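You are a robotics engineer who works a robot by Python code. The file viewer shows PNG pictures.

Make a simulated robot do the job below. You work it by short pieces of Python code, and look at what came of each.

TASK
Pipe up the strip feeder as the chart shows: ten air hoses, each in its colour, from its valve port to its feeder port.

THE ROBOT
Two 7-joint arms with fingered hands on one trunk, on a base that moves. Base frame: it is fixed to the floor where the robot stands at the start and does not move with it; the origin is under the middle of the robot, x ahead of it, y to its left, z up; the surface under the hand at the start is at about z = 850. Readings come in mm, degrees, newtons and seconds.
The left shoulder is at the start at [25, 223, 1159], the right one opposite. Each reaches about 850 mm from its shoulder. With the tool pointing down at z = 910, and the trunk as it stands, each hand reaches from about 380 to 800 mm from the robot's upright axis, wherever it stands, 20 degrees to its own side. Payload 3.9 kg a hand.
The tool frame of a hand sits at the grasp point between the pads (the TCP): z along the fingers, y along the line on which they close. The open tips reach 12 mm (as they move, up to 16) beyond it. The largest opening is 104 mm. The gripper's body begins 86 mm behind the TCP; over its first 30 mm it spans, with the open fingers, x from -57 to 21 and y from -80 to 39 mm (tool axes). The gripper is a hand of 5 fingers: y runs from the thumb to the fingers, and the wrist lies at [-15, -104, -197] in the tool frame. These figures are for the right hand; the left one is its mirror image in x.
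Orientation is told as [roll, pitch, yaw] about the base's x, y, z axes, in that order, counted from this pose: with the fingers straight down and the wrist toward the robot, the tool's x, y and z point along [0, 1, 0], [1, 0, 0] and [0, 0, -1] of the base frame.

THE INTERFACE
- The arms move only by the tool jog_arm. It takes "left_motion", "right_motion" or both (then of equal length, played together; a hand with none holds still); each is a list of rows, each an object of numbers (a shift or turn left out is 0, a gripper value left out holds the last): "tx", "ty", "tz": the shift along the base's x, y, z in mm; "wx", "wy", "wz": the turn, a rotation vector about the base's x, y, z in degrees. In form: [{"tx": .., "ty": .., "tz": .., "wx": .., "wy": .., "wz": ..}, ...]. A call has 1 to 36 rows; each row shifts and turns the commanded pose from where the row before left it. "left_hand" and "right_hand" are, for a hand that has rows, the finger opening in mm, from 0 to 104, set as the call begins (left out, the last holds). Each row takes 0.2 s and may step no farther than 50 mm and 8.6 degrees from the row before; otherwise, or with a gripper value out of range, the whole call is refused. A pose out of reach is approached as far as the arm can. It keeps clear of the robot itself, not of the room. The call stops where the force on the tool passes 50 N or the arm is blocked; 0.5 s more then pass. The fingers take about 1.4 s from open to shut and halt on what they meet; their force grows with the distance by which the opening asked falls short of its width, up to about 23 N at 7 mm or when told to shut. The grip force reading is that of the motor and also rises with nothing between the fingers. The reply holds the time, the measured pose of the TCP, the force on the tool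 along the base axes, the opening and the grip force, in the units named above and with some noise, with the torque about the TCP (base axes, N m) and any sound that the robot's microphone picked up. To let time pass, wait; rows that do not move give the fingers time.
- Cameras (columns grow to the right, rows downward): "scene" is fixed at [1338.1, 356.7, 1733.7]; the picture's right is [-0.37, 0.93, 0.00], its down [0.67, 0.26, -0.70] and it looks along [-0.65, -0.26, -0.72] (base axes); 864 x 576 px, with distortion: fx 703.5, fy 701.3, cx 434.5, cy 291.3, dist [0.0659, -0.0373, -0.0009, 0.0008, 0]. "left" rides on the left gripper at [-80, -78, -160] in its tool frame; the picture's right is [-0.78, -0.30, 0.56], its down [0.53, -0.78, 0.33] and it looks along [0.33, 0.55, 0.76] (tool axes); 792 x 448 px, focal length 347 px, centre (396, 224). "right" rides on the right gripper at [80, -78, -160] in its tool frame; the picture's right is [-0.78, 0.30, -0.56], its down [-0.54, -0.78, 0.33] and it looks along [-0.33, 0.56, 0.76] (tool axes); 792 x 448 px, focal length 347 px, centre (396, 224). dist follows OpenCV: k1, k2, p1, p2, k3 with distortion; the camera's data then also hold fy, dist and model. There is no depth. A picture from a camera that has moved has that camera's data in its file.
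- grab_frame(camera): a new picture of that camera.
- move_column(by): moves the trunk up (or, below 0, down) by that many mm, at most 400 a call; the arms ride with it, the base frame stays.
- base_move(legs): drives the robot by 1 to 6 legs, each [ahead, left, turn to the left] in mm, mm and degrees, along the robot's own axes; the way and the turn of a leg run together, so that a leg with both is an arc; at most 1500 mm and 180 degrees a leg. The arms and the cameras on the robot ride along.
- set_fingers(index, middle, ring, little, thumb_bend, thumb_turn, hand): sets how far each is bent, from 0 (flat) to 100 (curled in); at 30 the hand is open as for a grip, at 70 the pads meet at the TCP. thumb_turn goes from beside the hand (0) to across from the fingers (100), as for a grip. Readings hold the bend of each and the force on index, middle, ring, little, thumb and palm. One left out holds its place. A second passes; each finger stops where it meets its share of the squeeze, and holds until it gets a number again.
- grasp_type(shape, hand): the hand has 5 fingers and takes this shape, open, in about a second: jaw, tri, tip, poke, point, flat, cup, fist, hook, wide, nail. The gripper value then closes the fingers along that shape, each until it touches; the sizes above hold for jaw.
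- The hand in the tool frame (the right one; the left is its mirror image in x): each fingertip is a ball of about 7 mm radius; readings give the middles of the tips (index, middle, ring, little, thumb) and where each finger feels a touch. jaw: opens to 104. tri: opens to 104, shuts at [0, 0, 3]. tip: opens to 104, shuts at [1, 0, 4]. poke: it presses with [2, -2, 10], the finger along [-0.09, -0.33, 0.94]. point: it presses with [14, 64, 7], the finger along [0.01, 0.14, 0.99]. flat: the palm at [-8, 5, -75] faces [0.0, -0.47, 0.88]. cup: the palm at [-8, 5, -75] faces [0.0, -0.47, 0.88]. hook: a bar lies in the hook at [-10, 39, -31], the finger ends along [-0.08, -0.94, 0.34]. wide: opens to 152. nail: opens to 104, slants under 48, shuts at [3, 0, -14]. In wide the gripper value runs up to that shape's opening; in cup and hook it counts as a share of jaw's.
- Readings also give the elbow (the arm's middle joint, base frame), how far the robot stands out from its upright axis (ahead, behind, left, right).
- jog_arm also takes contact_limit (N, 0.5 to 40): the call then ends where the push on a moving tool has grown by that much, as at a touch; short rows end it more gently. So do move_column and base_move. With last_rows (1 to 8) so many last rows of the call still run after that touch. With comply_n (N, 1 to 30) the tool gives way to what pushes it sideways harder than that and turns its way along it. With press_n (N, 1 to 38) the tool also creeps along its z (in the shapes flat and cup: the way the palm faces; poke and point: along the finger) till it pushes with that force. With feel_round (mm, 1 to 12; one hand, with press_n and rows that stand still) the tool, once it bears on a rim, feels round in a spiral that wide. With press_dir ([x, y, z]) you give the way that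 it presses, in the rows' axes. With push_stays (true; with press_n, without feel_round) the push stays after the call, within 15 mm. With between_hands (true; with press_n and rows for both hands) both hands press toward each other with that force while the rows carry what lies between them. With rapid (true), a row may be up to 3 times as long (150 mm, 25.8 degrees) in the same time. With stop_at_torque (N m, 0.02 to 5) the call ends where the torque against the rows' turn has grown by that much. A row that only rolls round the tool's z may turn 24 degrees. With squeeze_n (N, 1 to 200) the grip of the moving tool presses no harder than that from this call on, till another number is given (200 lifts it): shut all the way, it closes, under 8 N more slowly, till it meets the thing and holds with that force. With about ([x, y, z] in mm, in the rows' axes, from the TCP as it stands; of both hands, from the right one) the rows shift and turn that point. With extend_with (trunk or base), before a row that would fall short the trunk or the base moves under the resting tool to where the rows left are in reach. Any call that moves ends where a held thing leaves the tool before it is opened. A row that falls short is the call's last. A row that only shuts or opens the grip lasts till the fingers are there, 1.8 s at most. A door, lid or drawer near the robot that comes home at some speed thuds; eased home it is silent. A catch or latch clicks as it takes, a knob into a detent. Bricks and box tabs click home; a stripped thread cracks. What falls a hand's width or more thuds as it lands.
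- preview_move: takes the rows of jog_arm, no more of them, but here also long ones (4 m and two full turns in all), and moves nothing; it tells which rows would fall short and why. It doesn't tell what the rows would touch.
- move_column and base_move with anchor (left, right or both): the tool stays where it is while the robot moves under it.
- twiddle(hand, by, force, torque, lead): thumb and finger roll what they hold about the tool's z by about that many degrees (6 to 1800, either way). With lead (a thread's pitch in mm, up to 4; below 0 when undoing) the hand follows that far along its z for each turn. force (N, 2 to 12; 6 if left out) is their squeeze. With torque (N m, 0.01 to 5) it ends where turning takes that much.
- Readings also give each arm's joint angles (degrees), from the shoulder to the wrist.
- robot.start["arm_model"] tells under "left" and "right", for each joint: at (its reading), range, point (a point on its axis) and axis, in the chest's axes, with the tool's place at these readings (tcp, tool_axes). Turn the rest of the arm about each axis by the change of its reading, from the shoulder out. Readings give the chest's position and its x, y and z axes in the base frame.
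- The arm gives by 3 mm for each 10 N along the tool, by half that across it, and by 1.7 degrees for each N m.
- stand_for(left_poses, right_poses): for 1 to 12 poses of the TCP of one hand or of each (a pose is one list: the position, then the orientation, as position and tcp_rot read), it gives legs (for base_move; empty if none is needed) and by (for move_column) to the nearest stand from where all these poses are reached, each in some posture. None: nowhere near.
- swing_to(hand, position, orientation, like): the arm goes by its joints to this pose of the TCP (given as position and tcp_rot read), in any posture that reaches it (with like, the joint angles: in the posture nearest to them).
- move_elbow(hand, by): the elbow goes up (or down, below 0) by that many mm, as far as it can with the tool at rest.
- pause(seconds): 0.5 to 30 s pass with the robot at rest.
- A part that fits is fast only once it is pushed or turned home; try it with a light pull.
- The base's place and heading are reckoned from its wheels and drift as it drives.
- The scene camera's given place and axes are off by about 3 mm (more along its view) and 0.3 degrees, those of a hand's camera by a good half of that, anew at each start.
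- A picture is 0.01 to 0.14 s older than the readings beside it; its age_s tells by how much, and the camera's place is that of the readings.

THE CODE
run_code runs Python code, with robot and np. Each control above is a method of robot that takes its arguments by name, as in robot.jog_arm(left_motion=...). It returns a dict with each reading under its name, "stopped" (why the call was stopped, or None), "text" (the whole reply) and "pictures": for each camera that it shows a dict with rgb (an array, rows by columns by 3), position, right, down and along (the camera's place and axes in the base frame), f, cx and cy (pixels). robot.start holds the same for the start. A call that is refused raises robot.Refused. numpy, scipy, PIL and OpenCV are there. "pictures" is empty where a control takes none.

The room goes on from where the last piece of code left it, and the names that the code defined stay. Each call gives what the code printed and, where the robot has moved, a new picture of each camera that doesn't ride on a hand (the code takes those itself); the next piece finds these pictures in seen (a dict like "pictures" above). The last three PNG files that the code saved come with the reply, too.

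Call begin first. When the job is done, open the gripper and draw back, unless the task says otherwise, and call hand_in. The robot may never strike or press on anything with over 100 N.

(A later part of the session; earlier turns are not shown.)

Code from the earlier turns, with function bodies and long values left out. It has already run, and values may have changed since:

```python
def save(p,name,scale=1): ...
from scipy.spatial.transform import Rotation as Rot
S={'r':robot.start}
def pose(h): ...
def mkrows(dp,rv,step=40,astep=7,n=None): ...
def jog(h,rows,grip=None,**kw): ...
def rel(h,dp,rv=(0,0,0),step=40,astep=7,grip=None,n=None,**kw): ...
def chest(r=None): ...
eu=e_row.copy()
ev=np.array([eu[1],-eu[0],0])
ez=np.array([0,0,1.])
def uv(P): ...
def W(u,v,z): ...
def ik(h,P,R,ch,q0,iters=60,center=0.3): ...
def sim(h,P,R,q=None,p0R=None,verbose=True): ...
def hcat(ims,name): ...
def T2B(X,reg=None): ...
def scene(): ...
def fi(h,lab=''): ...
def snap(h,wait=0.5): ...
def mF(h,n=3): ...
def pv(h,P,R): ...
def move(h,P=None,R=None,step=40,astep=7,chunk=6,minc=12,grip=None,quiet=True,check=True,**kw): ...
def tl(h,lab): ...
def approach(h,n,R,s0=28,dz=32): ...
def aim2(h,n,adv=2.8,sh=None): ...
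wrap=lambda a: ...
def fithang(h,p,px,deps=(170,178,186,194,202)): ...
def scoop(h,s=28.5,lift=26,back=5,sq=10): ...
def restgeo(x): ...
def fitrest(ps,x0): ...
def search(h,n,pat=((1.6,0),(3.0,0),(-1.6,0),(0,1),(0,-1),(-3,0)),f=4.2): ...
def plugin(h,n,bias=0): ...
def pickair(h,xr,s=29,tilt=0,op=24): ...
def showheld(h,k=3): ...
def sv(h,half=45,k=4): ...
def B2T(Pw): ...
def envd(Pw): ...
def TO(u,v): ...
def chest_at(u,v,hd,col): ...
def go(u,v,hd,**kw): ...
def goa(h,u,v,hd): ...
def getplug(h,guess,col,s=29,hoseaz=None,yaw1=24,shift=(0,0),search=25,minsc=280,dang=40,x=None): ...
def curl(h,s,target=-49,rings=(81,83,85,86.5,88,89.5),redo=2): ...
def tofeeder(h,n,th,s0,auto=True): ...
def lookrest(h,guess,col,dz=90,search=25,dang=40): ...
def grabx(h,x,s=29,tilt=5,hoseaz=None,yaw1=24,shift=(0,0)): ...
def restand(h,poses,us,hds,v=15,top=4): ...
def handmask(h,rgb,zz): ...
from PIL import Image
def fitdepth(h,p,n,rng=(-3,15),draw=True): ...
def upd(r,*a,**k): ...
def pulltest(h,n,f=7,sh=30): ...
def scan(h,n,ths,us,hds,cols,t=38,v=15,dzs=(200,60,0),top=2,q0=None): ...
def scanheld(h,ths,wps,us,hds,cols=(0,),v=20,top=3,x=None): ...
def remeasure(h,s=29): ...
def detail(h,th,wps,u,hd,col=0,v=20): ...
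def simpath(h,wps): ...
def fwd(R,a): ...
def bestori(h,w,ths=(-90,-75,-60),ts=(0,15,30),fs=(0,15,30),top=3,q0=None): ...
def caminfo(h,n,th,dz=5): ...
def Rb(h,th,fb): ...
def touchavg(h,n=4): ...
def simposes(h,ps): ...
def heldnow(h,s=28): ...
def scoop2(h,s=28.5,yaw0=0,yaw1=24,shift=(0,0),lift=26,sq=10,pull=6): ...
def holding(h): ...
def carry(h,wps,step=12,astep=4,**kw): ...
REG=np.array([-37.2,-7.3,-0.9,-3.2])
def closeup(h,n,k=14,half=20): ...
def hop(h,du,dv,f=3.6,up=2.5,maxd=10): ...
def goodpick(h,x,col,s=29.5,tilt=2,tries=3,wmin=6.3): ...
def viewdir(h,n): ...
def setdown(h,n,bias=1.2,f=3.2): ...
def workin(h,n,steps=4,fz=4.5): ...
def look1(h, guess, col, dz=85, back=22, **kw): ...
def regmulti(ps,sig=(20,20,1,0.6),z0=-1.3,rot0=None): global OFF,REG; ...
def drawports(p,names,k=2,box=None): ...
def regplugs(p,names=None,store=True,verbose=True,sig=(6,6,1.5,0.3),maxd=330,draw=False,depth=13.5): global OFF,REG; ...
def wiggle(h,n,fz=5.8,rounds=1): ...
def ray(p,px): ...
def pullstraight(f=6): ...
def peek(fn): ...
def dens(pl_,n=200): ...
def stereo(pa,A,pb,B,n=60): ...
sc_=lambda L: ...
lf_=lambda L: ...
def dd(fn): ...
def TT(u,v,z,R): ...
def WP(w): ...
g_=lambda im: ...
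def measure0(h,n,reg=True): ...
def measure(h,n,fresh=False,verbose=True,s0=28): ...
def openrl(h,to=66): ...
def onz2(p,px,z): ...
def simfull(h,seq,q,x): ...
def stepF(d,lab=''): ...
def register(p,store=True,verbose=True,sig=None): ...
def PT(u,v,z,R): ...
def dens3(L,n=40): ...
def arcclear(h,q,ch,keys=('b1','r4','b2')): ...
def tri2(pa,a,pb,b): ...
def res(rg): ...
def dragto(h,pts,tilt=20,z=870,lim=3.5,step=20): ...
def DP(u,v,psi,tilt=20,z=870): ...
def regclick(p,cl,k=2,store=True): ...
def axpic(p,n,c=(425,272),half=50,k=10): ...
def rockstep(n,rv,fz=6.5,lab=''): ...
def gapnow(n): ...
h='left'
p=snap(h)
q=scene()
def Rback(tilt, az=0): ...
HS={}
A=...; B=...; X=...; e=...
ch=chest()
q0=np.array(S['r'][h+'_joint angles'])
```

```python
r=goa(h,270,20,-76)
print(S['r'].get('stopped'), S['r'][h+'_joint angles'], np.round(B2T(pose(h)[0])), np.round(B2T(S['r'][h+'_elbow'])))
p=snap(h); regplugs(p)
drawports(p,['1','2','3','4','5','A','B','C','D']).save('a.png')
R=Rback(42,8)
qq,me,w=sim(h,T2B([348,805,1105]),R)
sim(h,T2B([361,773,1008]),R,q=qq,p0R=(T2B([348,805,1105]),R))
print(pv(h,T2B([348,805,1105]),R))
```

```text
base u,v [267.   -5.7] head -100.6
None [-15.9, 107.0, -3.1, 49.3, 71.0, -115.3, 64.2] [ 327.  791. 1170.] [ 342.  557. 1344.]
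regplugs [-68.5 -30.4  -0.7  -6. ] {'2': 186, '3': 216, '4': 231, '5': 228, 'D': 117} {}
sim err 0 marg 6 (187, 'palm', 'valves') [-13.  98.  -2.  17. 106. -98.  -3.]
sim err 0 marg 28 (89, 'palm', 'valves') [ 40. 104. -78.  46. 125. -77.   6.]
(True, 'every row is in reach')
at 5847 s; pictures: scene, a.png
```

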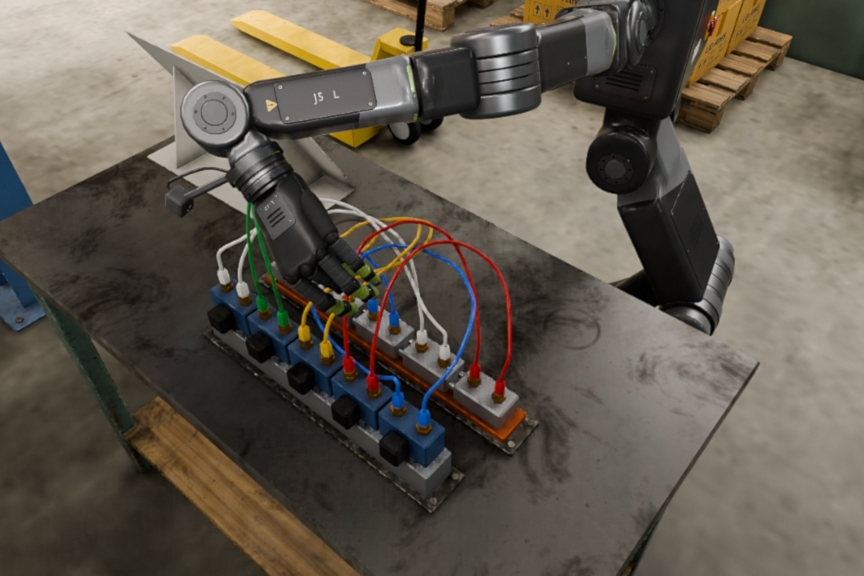

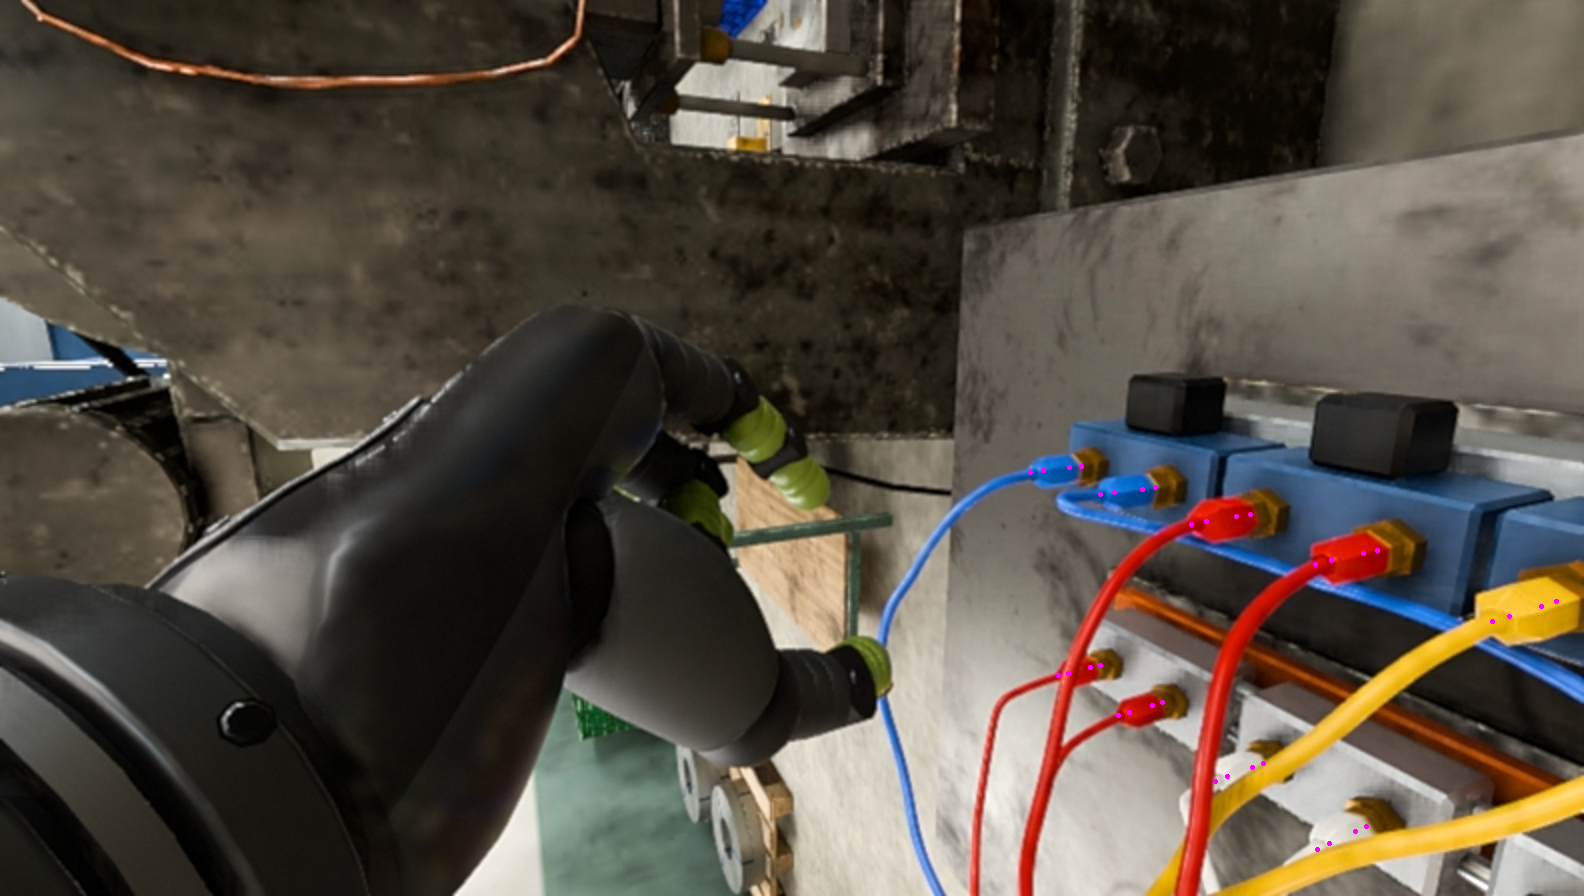

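```python
r=upd(robot.set_fingers(hand=h,middle=98,ring=98,little=98)); fi(h)
R=Rback(42,8)
move(h,T2B([348,808,1110]),R,step=12,astep=4,contact_limit=6)
print(S['r'][h+'_joint angles'],np.round(B2T(S['r'][h+'_elbow'])),S['r'][h+'_force'])
p=snap(h); regplugs(p)
drawports(p,['1','2','3','4','5','A','B','C','D']).save('a.png')
q=scene(); Image.fromarray(q['rgb']).crop((200,180,560,470)).resize((1440,1160),Image.LANCZOS).save('b.png')
```

```text
[56.0, 98.0, 78.0, 78.0, 55.0, 99.0] idx [-5.8 24.8  4.6] mid [  8.9  -8.1 -53.8] th [ -2.7 -28.8   2.9] ff [0.0, 0.0, 0.0, 0.0, 0.1, 0.1] None None
[-34.4, 101.7, -7.6, 9.1, 132.5, -98.1, -8.4] [ 337.  563. 1294.] [-0.7, -1.2, -0.1]
regplugs [-71.6 -31.3  -1.8  -5.8] {'3': 219, '4': 211, '5': 223, '6': 220, '7': 230, '8': 221, 'F': 215, 'G': 202} {}
at 5860 s; pictures: scene, a.png, b.png
```

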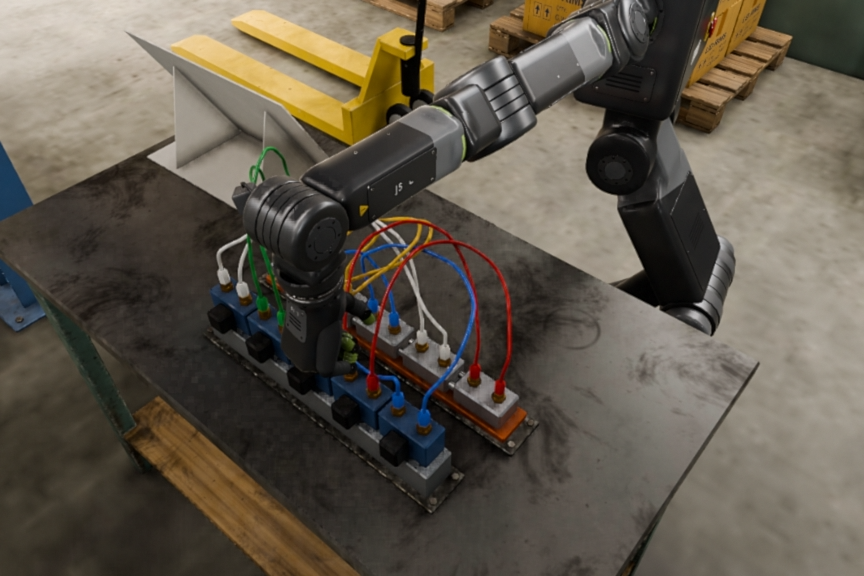

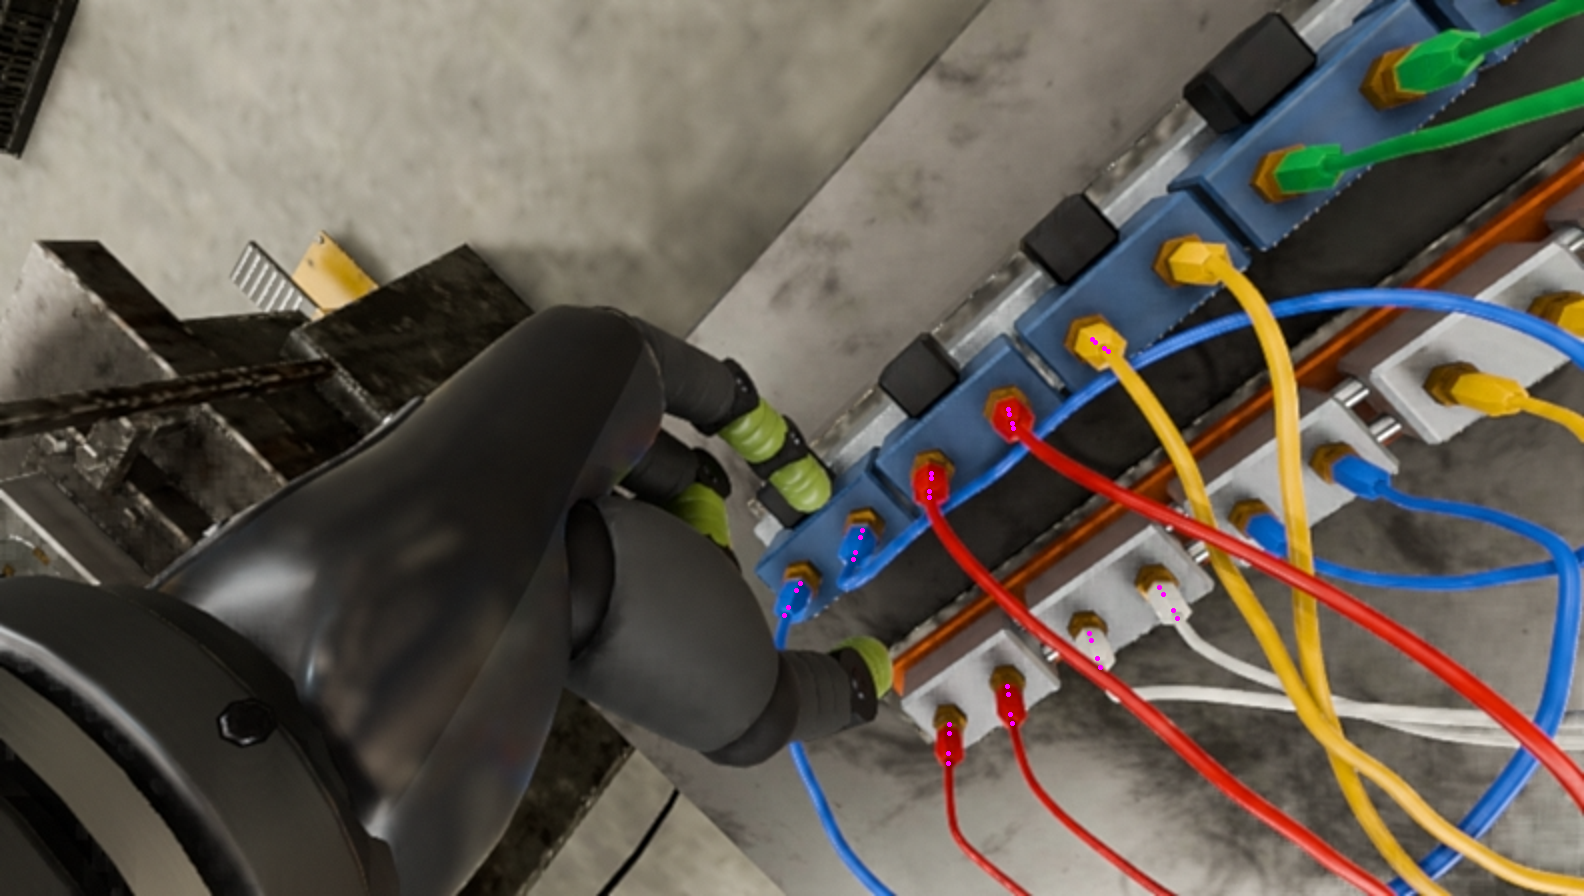

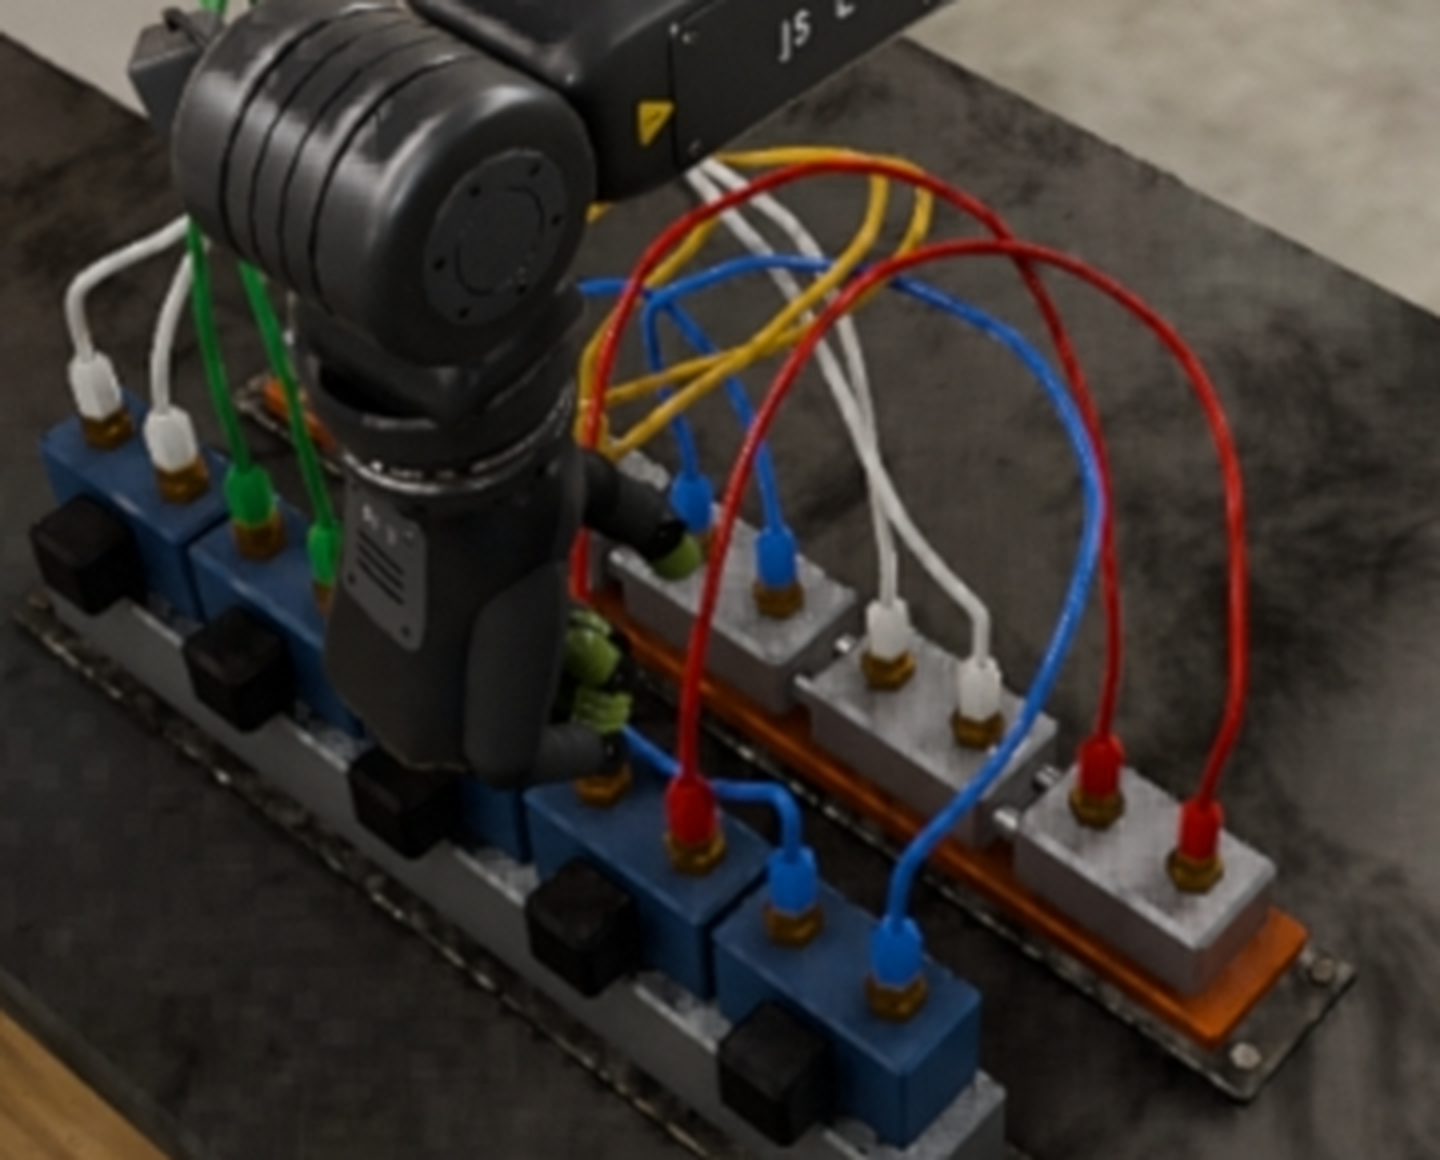

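```python
A=np.array([(855,556),(845,578),(852,583),(865,573),(885,552),(920,522),(960,495),(1010,460),(1060,415)])/2
B=np.array([(790,850),(790,812),(775,793),(730,790),(680,775),(625,730),(560,680)])/4+[200,180]
X,e=stereo(p,A,q,B,n=16)
for x,ee in zip(X,e): print(np.round(B2T(x)),round(ee,1))
r=upd(robot.set_fingers(hand=h,index=63,thumb_bend=63,middle=98,ring=98,little=98)); fi(h)
r=upd(robot.set_fingers(hand=h,ring=98,little=98)); fi(h); print(r[h+'_fingertips'])
R=Rback(42,8)
move(h,T2B([358,803,1050]),R,step=8,astep=4,contact_limit=4)
print(S['r'][h+'_joint angles'],np.round(B2T(S['r'][h+'_elbow'])),S['r'][h+'_force'])
p=snap(h); regplugs(p)
drawports(p,['1','2','3','4','5','A','B','C','D']).save('a.png')
q=scene(); Image.fromarray(q['rgb']).crop((200,180,560,470)).resize((1440,1160),Image.LANCZOS).save('b.png')
P,Rn=pose(h); print([np.round(B2T(P+Rn@np.array(t))).tolist() for t in S['r'][h+'_fingertips']])
```

```text
[ 383.  780. 1002.] 1.0
[ 385.  781. 1016.] 0.9
[ 381.  777. 1019.] 0.8
[ 373.  777. 1020.] 1.0
[ 365.  778. 1016.] 0.4
[ 359.  775. 1008.] 0.6
[ 352.  774. 1002.] 0.0
[346. 771. 994.] 0.6
[338. 770. 989.] 0.2
[332. 766. 980.] 0.4
[324. 765. 974.] 0.3
[315. 764. 972.] 1.5
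[306. 764. 974.] 1.6
[297. 765. 977.] 1.0
[288. 769. 987.] 2.3
[ 279.  775. 1001.] 4.6
 [63.0, 98.0, 98.0, 98.0, 63.0, 100.0] idx [-6.4 15.6  4.3] mid [  8.9  -8.1 -53.8] th [ -2.4 -17.5   3.4] ff [0.0, 0.0, 0.1, 0.0, 0.1, 0.0] None None
 [63.0, 98.0, 98.0, 98.0, 63.0, 100.0] idx [-6.4 15.6  4.3] mid [  8.9  -8.1 -53.8] th [ -2.4 -17.5   3.4] ff [0.0, 0.0, 0.0, 0.1, 0.0, 0.0] None None
[[-6.4, 15.6, 4.3], [8.9, -8.1, -53.8], [25.0, -12.4, -60.0], [35.1, -11.9, -64.0], [-2.4, -17.5, 3.4]]
[6.8, 96.9, -38.1, 24.5, 121.3, -89.1, -1.7] [ 380.  562. 1289.] [-0.5, 0.0, 0.9]
regplugs [-72.1 -32.6  -2.5  -5.8] {'1': 34, '2': 161, '3': 222, '4': 211, '5': 227, '6': 224, '7': 230, 'C': 147, 'D': 159, 'E': 171, 'F': 129} {}
[[352.0, 813.0, 1036.0], [364.0, 837.0, 1095.0], [380.0, 840.0, 1103.0], [390.0, 845.0, 1105.0], [359.0, 790.0, 1059.0]]
at 5870 s; pictures: scene, a.png, b.png
```

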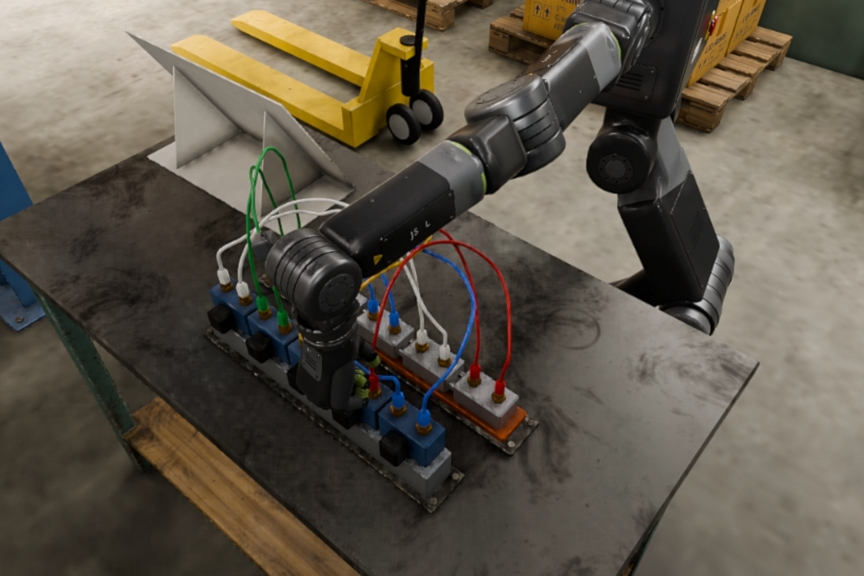

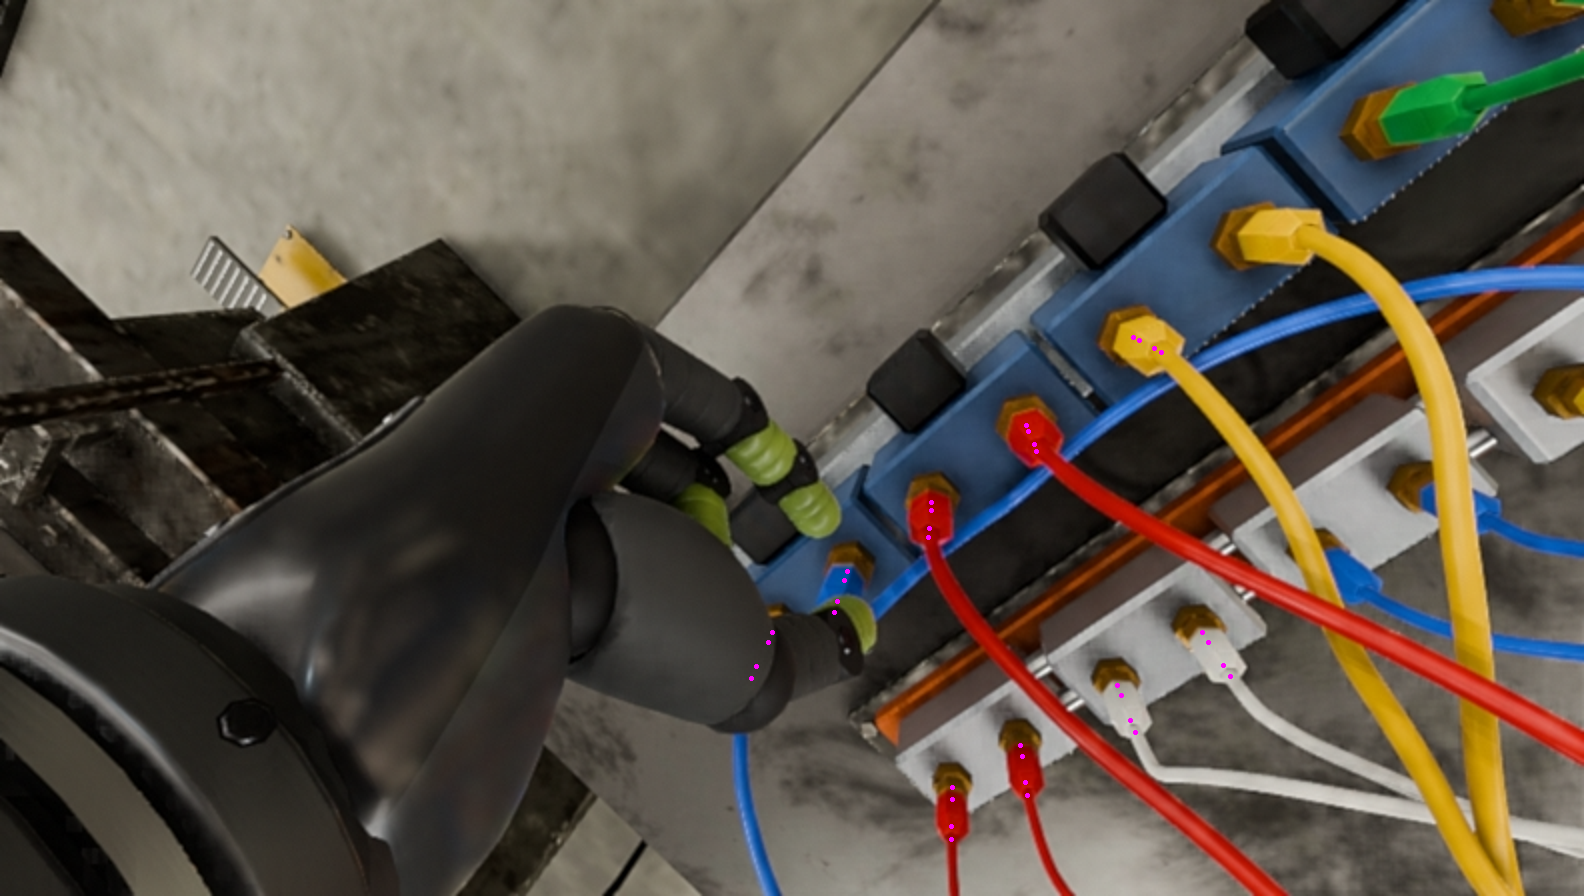

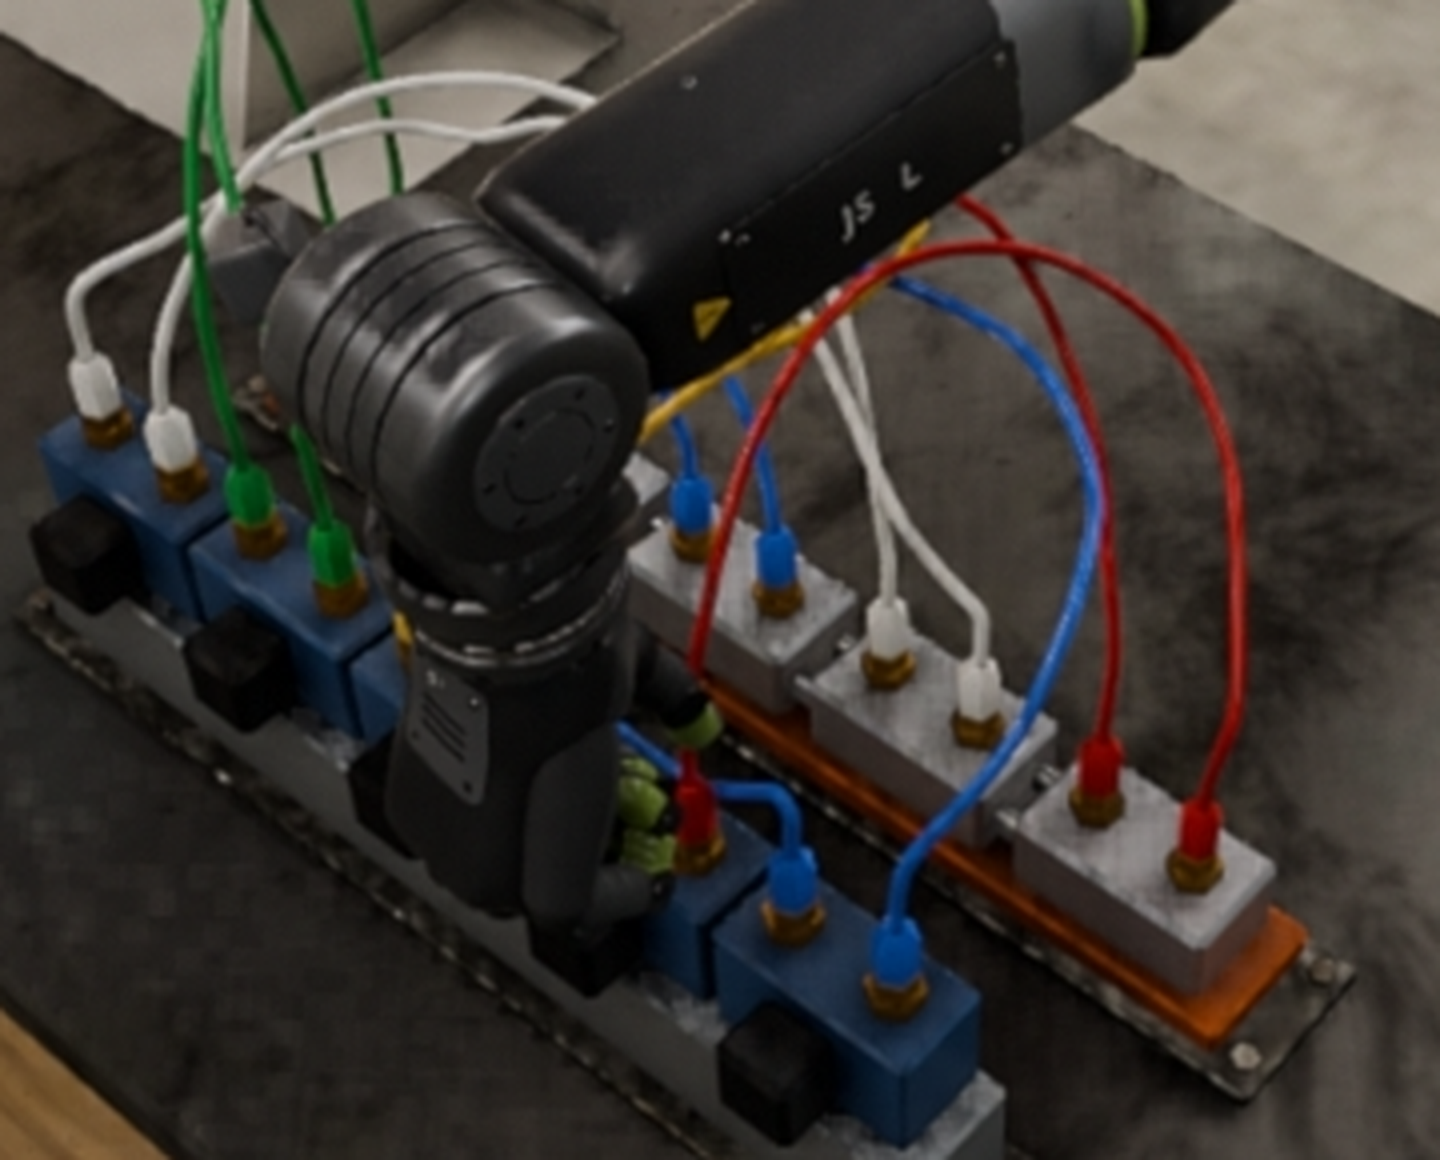

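```python
R=Rback(42,8); off=np.array([-4.5,-1,1.])
HP=np.array([362.5,776.5,1011.5]); Pt=T2B(HP)-R@off
F0=mF(h,3)
move(h,Pt-R[:,2]*22,R,step=6,contact_limit=3)
p=snap(h); regplugs(p); Pt=T2B(HP)-R@off
move(h,Pt,R,step=4,contact_limit=3)
print(mF(h,3)-F0,S['r'][h+'_finger forces'],S['r'][h+'_joint angles'],np.round(B2T(S['r'][h+'_elbow'])))
p=snap(h); regplugs(p,store=False)
Image.fromarray(p['rgb']).crop((330,170,560,380)).resize((1150,1050),Image.BICUBIC).save('a.png')
q=scene(); Image.fromarray(q['rgb']).crop((310,310,460,450)).resize((1050,980),Image.LANCZOS).save('b.png')
P,Rn=pose(h); print([np.round(B2T(P+Rn@np.array(t))).tolist() for t in S['r'][h+'_fingertips']])
```

```text
regplugs [-71.3 -32.3  -3.   -5.9] {'1': 13, '2': 176, '3': 224, '4': 213, '5': 225, '6': 231, 'B': 222, 'C': 158, 'D': 152, 'E': 162, 'F': 196} {}
[ 0.1 -0.1  0.2] [0.1, 0.1, 0.1, 0.1, 0.1, 0.0] [19.9, 105.3, -72.0, 45.5, 139.6, -73.5, 1.5] [ 408.  548. 1324.]
regplugs [-71.6 -33.1  -2.   -5.8] {'1': 11, '2': 167, '3': 225, '4': 204, '5': 219, '6': 229, 'A': 214, 'B': 221, 'C': 159, 'D': 159, 'E': 130, 'F': 213} {}
[[359.0, 784.0, 997.0], [372.0, 808.0, 1056.0], [387.0, 811.0, 1064.0], [397.0, 815.0, 1066.0], [367.0, 761.0, 1020.0]]
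at 5881 s; pictures: scene, a.png, b.png
```

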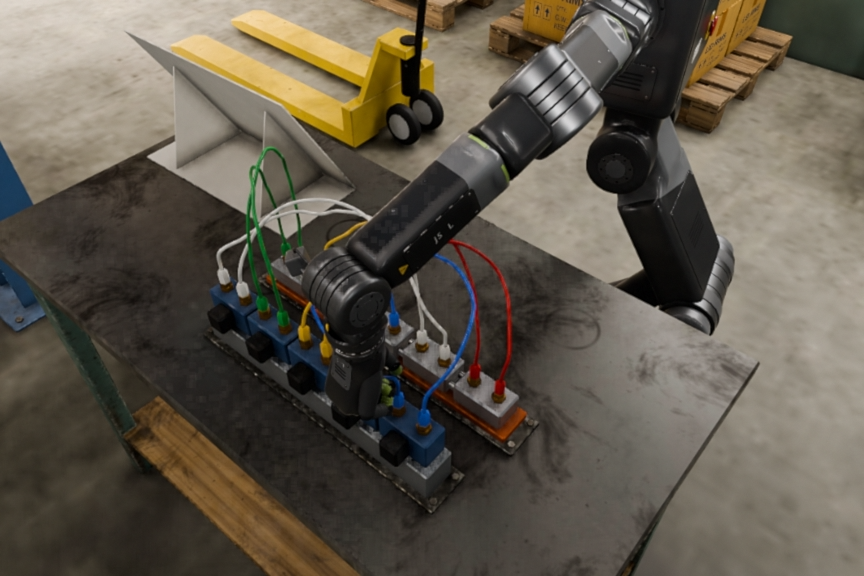

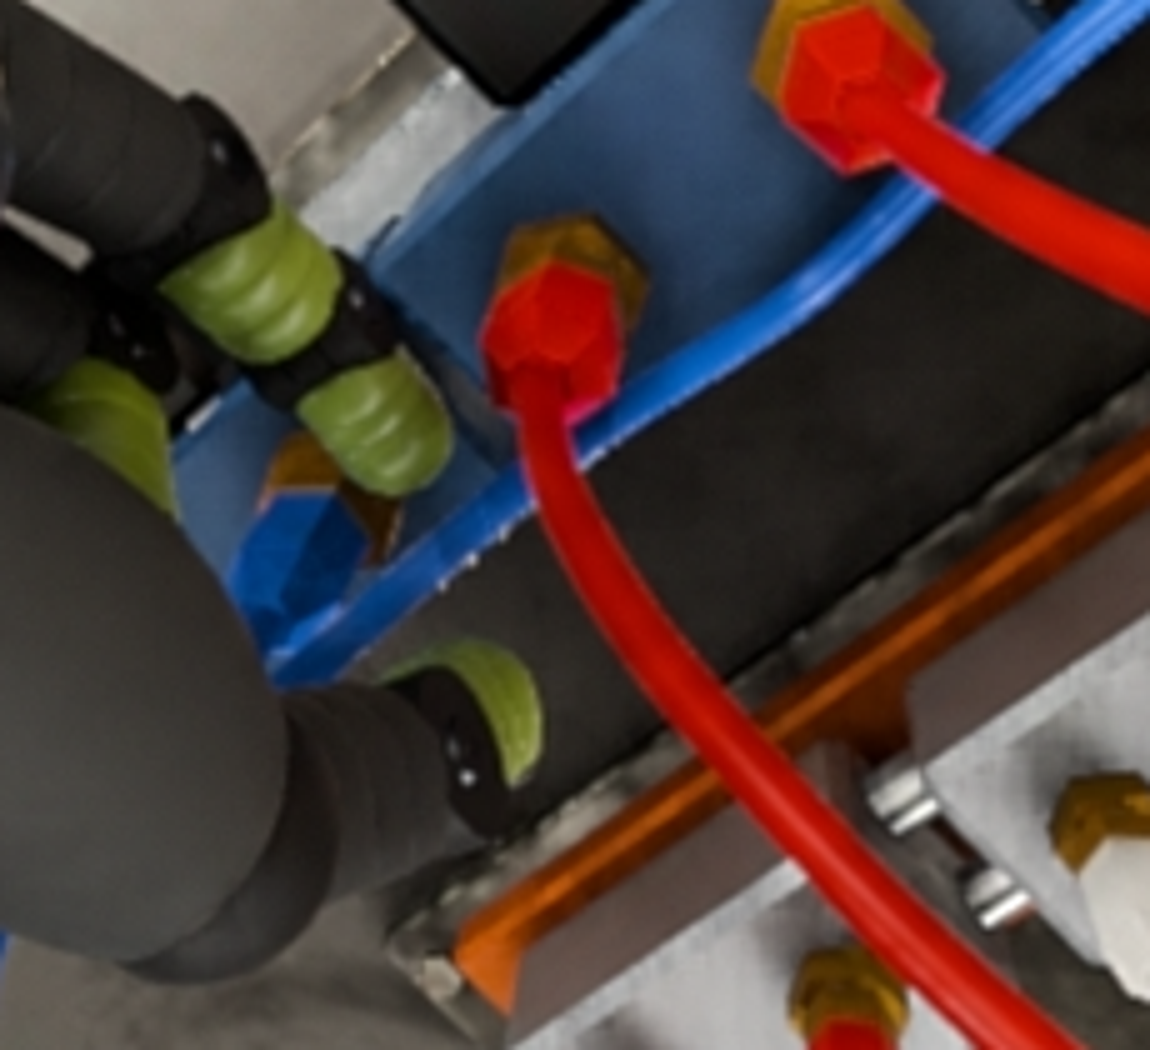

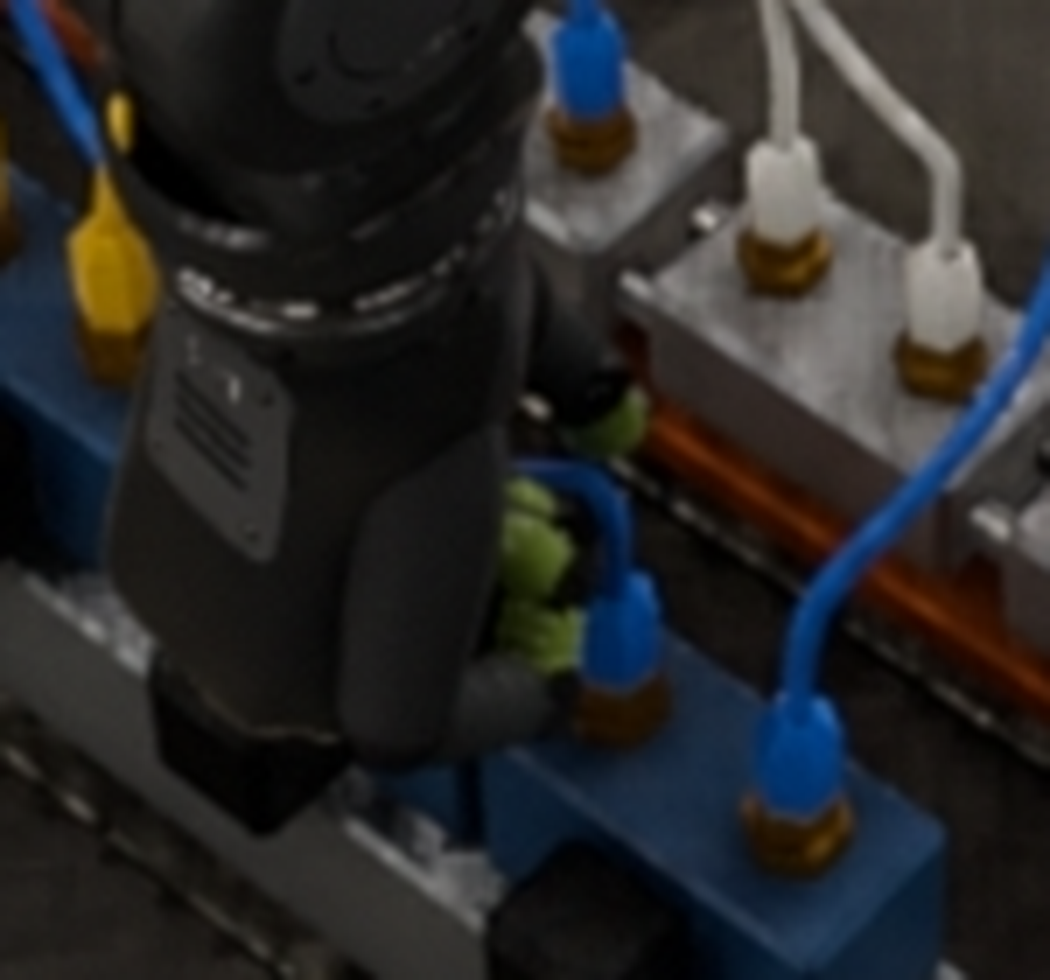

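```python
R=Rback(42,8)
rel(h,R[:,2]*3,step=3,contact_limit=3)
F0=mF(h,3)
r=upd(robot.set_fingers(hand=h,index=69,thumb_bend=69)); fi(h)
if r[h+'_finger forces'][0]<1: r=upd(robot.set_fingers(hand=h,index=71,thumb_bend=71)); fi(h)
print(mF(h,3)-F0)
def showb(name='a.png'):
    p=snap(h); q=scene()
    hcat([Image.fromarray(p['rgb']).crop((330,170,560,380)).resize((920,840),Image.BICUBIC),Image.fromarray(q['rgb']).crop((310,310,460,450)).resize((900,840),Image.LANCZOS)],name); return p,q
p,q=showb('a.png')
Rz_=Rot.from_euler('z',REG[3],degrees=True)
def dT(du,dv,dz): return Rz_.apply(W(du,dv,dz))
for d in ((-1,-2,7),(0,-2,7),(2,-2,6)):
    r=jog(h,mkrows(dT(*d),(0,0,0),n=2)+[{}]*2,contact_limit=4)
    F=np.array(r[h+'_mean force'])-F0; print(np.round(uv(F),1),r[h+'_finger forces'],r['stopped'])
    if np.linalg.norm(F)>4 or r['stopped']: break
p,q=showb('b.png')
```

```text
[67.0, 98.0, 98.0, 98.0, 68.0, 100.0] idx [-6.4  8.8  5.6] mid [  8.9  -8.1 -53.8] th [ -3.4 -10.6   3. ] ff [0.0, 0.0, 0.0, 0.0, 0.0, 0.0] None None
 [70.0, 98.0, 98.0, 98.0, 69.0, 100.0] idx [-6.1  7.2  3.4] mid [  8.9  -8.1 -53.8] th [-2.4 -8.7  2.6] ff [0.0, 0.0, 0.0, 0.0, 0.0, 0.1] None None
[-0.4  0.2  0.2]
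[-0.  -0.3  0.2] [0.0, 0.0, 0.0, 0.0, 0.0, 0.0] None
[-0.   0.  -0.6] [0.0, 0.1, 0.0, 0.1, 0.0, 0.0] None
[ 0.3  0.6 -0.6] [0.0, 0.0, 0.0, 0.0, 0.1, 0.0] None
at 5894 s; pictures: scene, a.png, b.png
```

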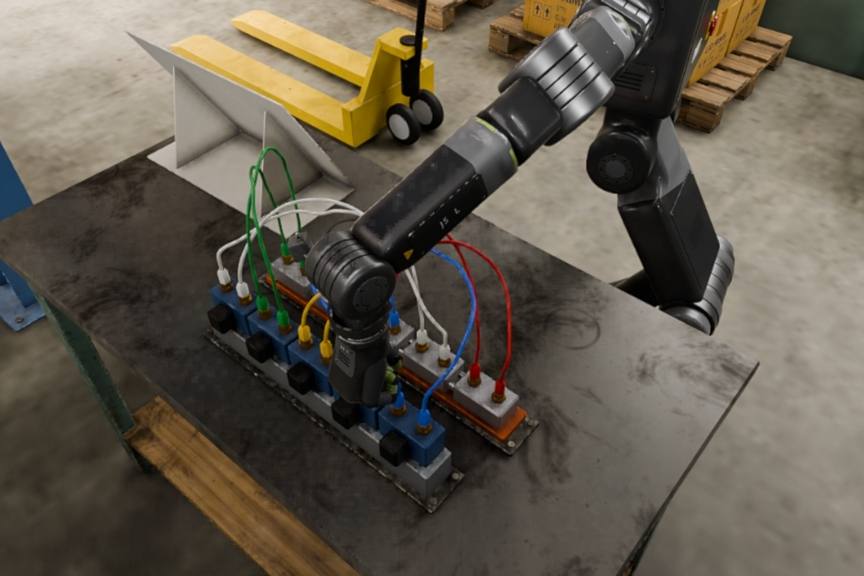

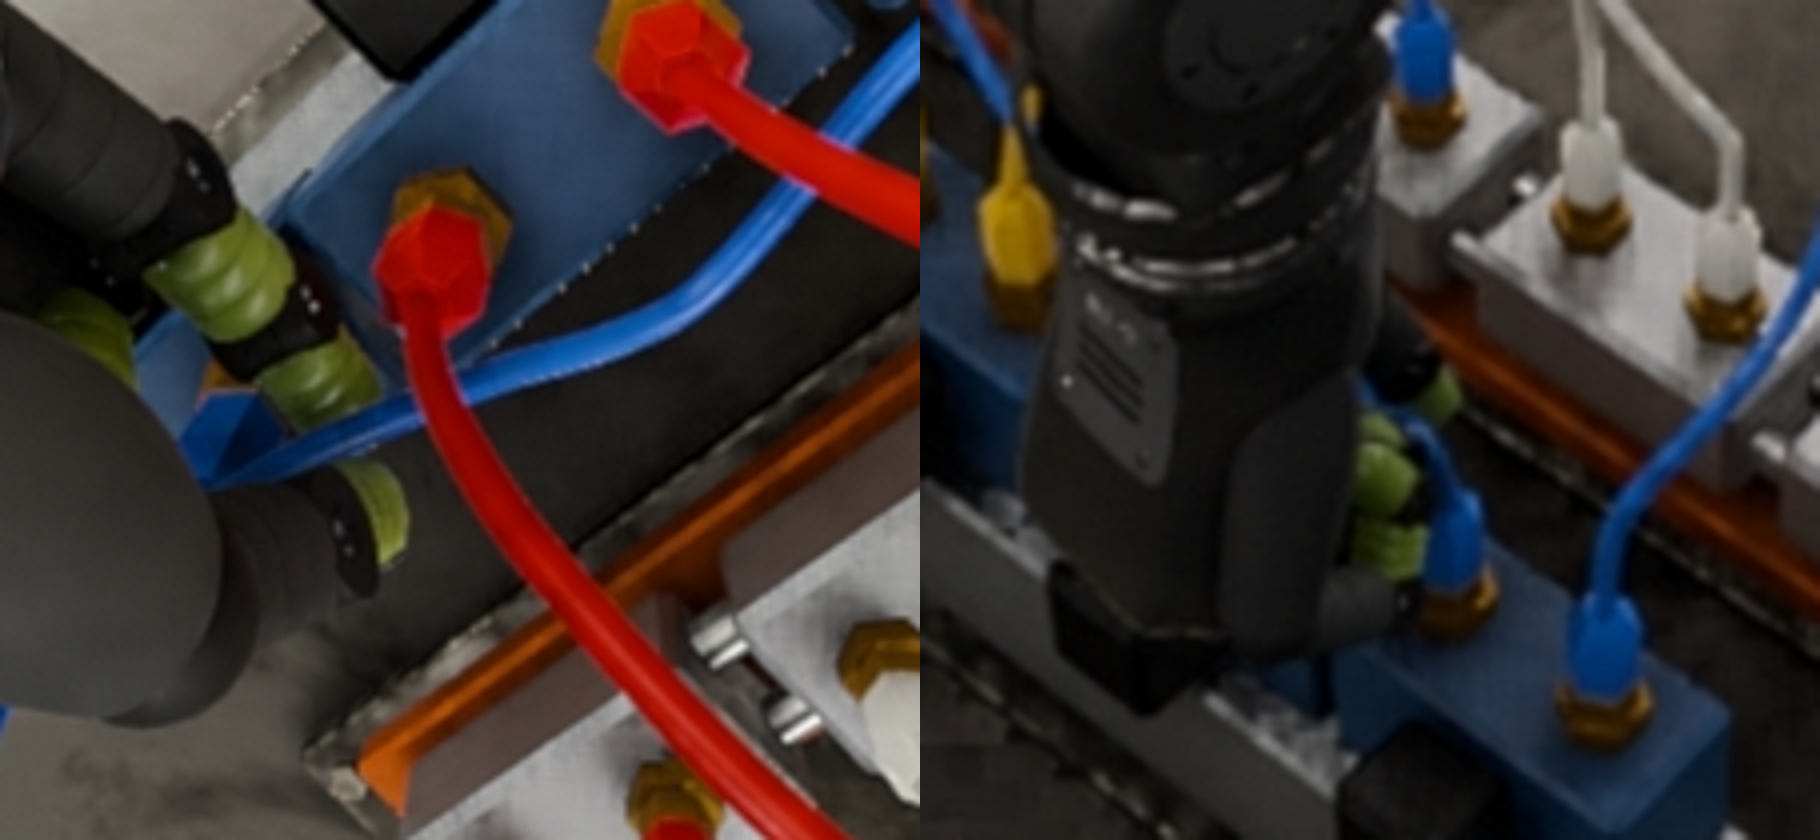

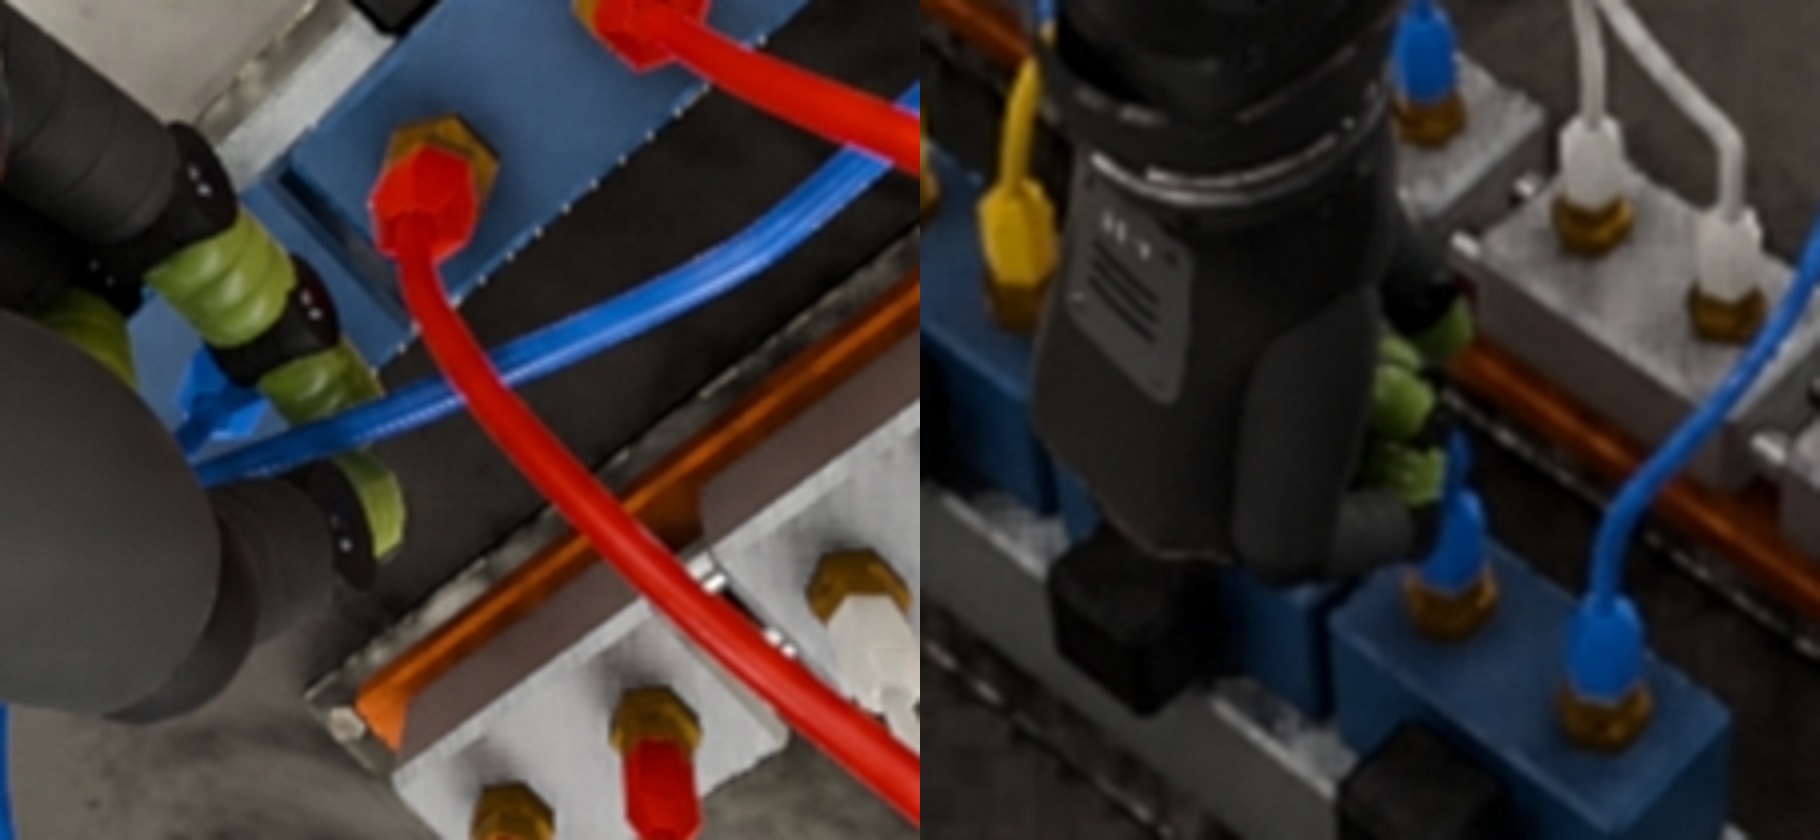

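```python
r=upd(robot.set_fingers(hand=h,index=72,thumb_bend=72)); fi(h)
for d in ((2,-3,7),(2,-4,7),(1,-4,6),(1,-4,5)):
    r=jog(h,mkrows(dT(*d),(0,0,0),n=2)+[{}]*2,contact_limit=4)
    F=np.array(r[h+'_mean force'])-F0; print(np.round(uv(F),1),r[h+'_finger forces'],r['stopped'])
    if np.linalg.norm(F)>3.5 or r['stopped']: break
p,q=showb('b.png'); save(p,'a.png',2)
P,Rn=pose(h); print([np.round(B2T(P+Rn@np.array(t))).tolist() for t in S['r'][h+'_fingertips']])
```

```text
[71.0, 98.0, 98.0, 98.0, 71.0, 100.0] idx [-5.7  6.1  2.1] mid [  8.9  -8.1 -53.8] th [-2.  -5.8  2.4] ff [0.1, 0.1, 0.0, 0.0, 0.0, 0.1] None None
[ 0.3 -0.1 -0.9] [0.1, 0.0, 0.0, 0.1, 0.0, 0.1] None
[ 0.3  0.8 -1.8] [0.0, 0.0, 0.0, 0.0, 0.0, 0.1] None
[ 0.4  1.4 -2.8] [0.0, 0.0, 0.0, 0.0, 0.0, 0.0] None
[ 0.3  1.8 -3.9] [0.0, 0.1, 0.0, 0.0, 0.0, 0.1] None
[[368.0, 757.0, 1047.0], [380.0, 785.0, 1100.0], [396.0, 788.0, 1107.0], [406.0, 792.0, 1110.0], [373.0, 748.0, 1057.0]]
at 5902 s; pictures: scene, b.png, a.png
```

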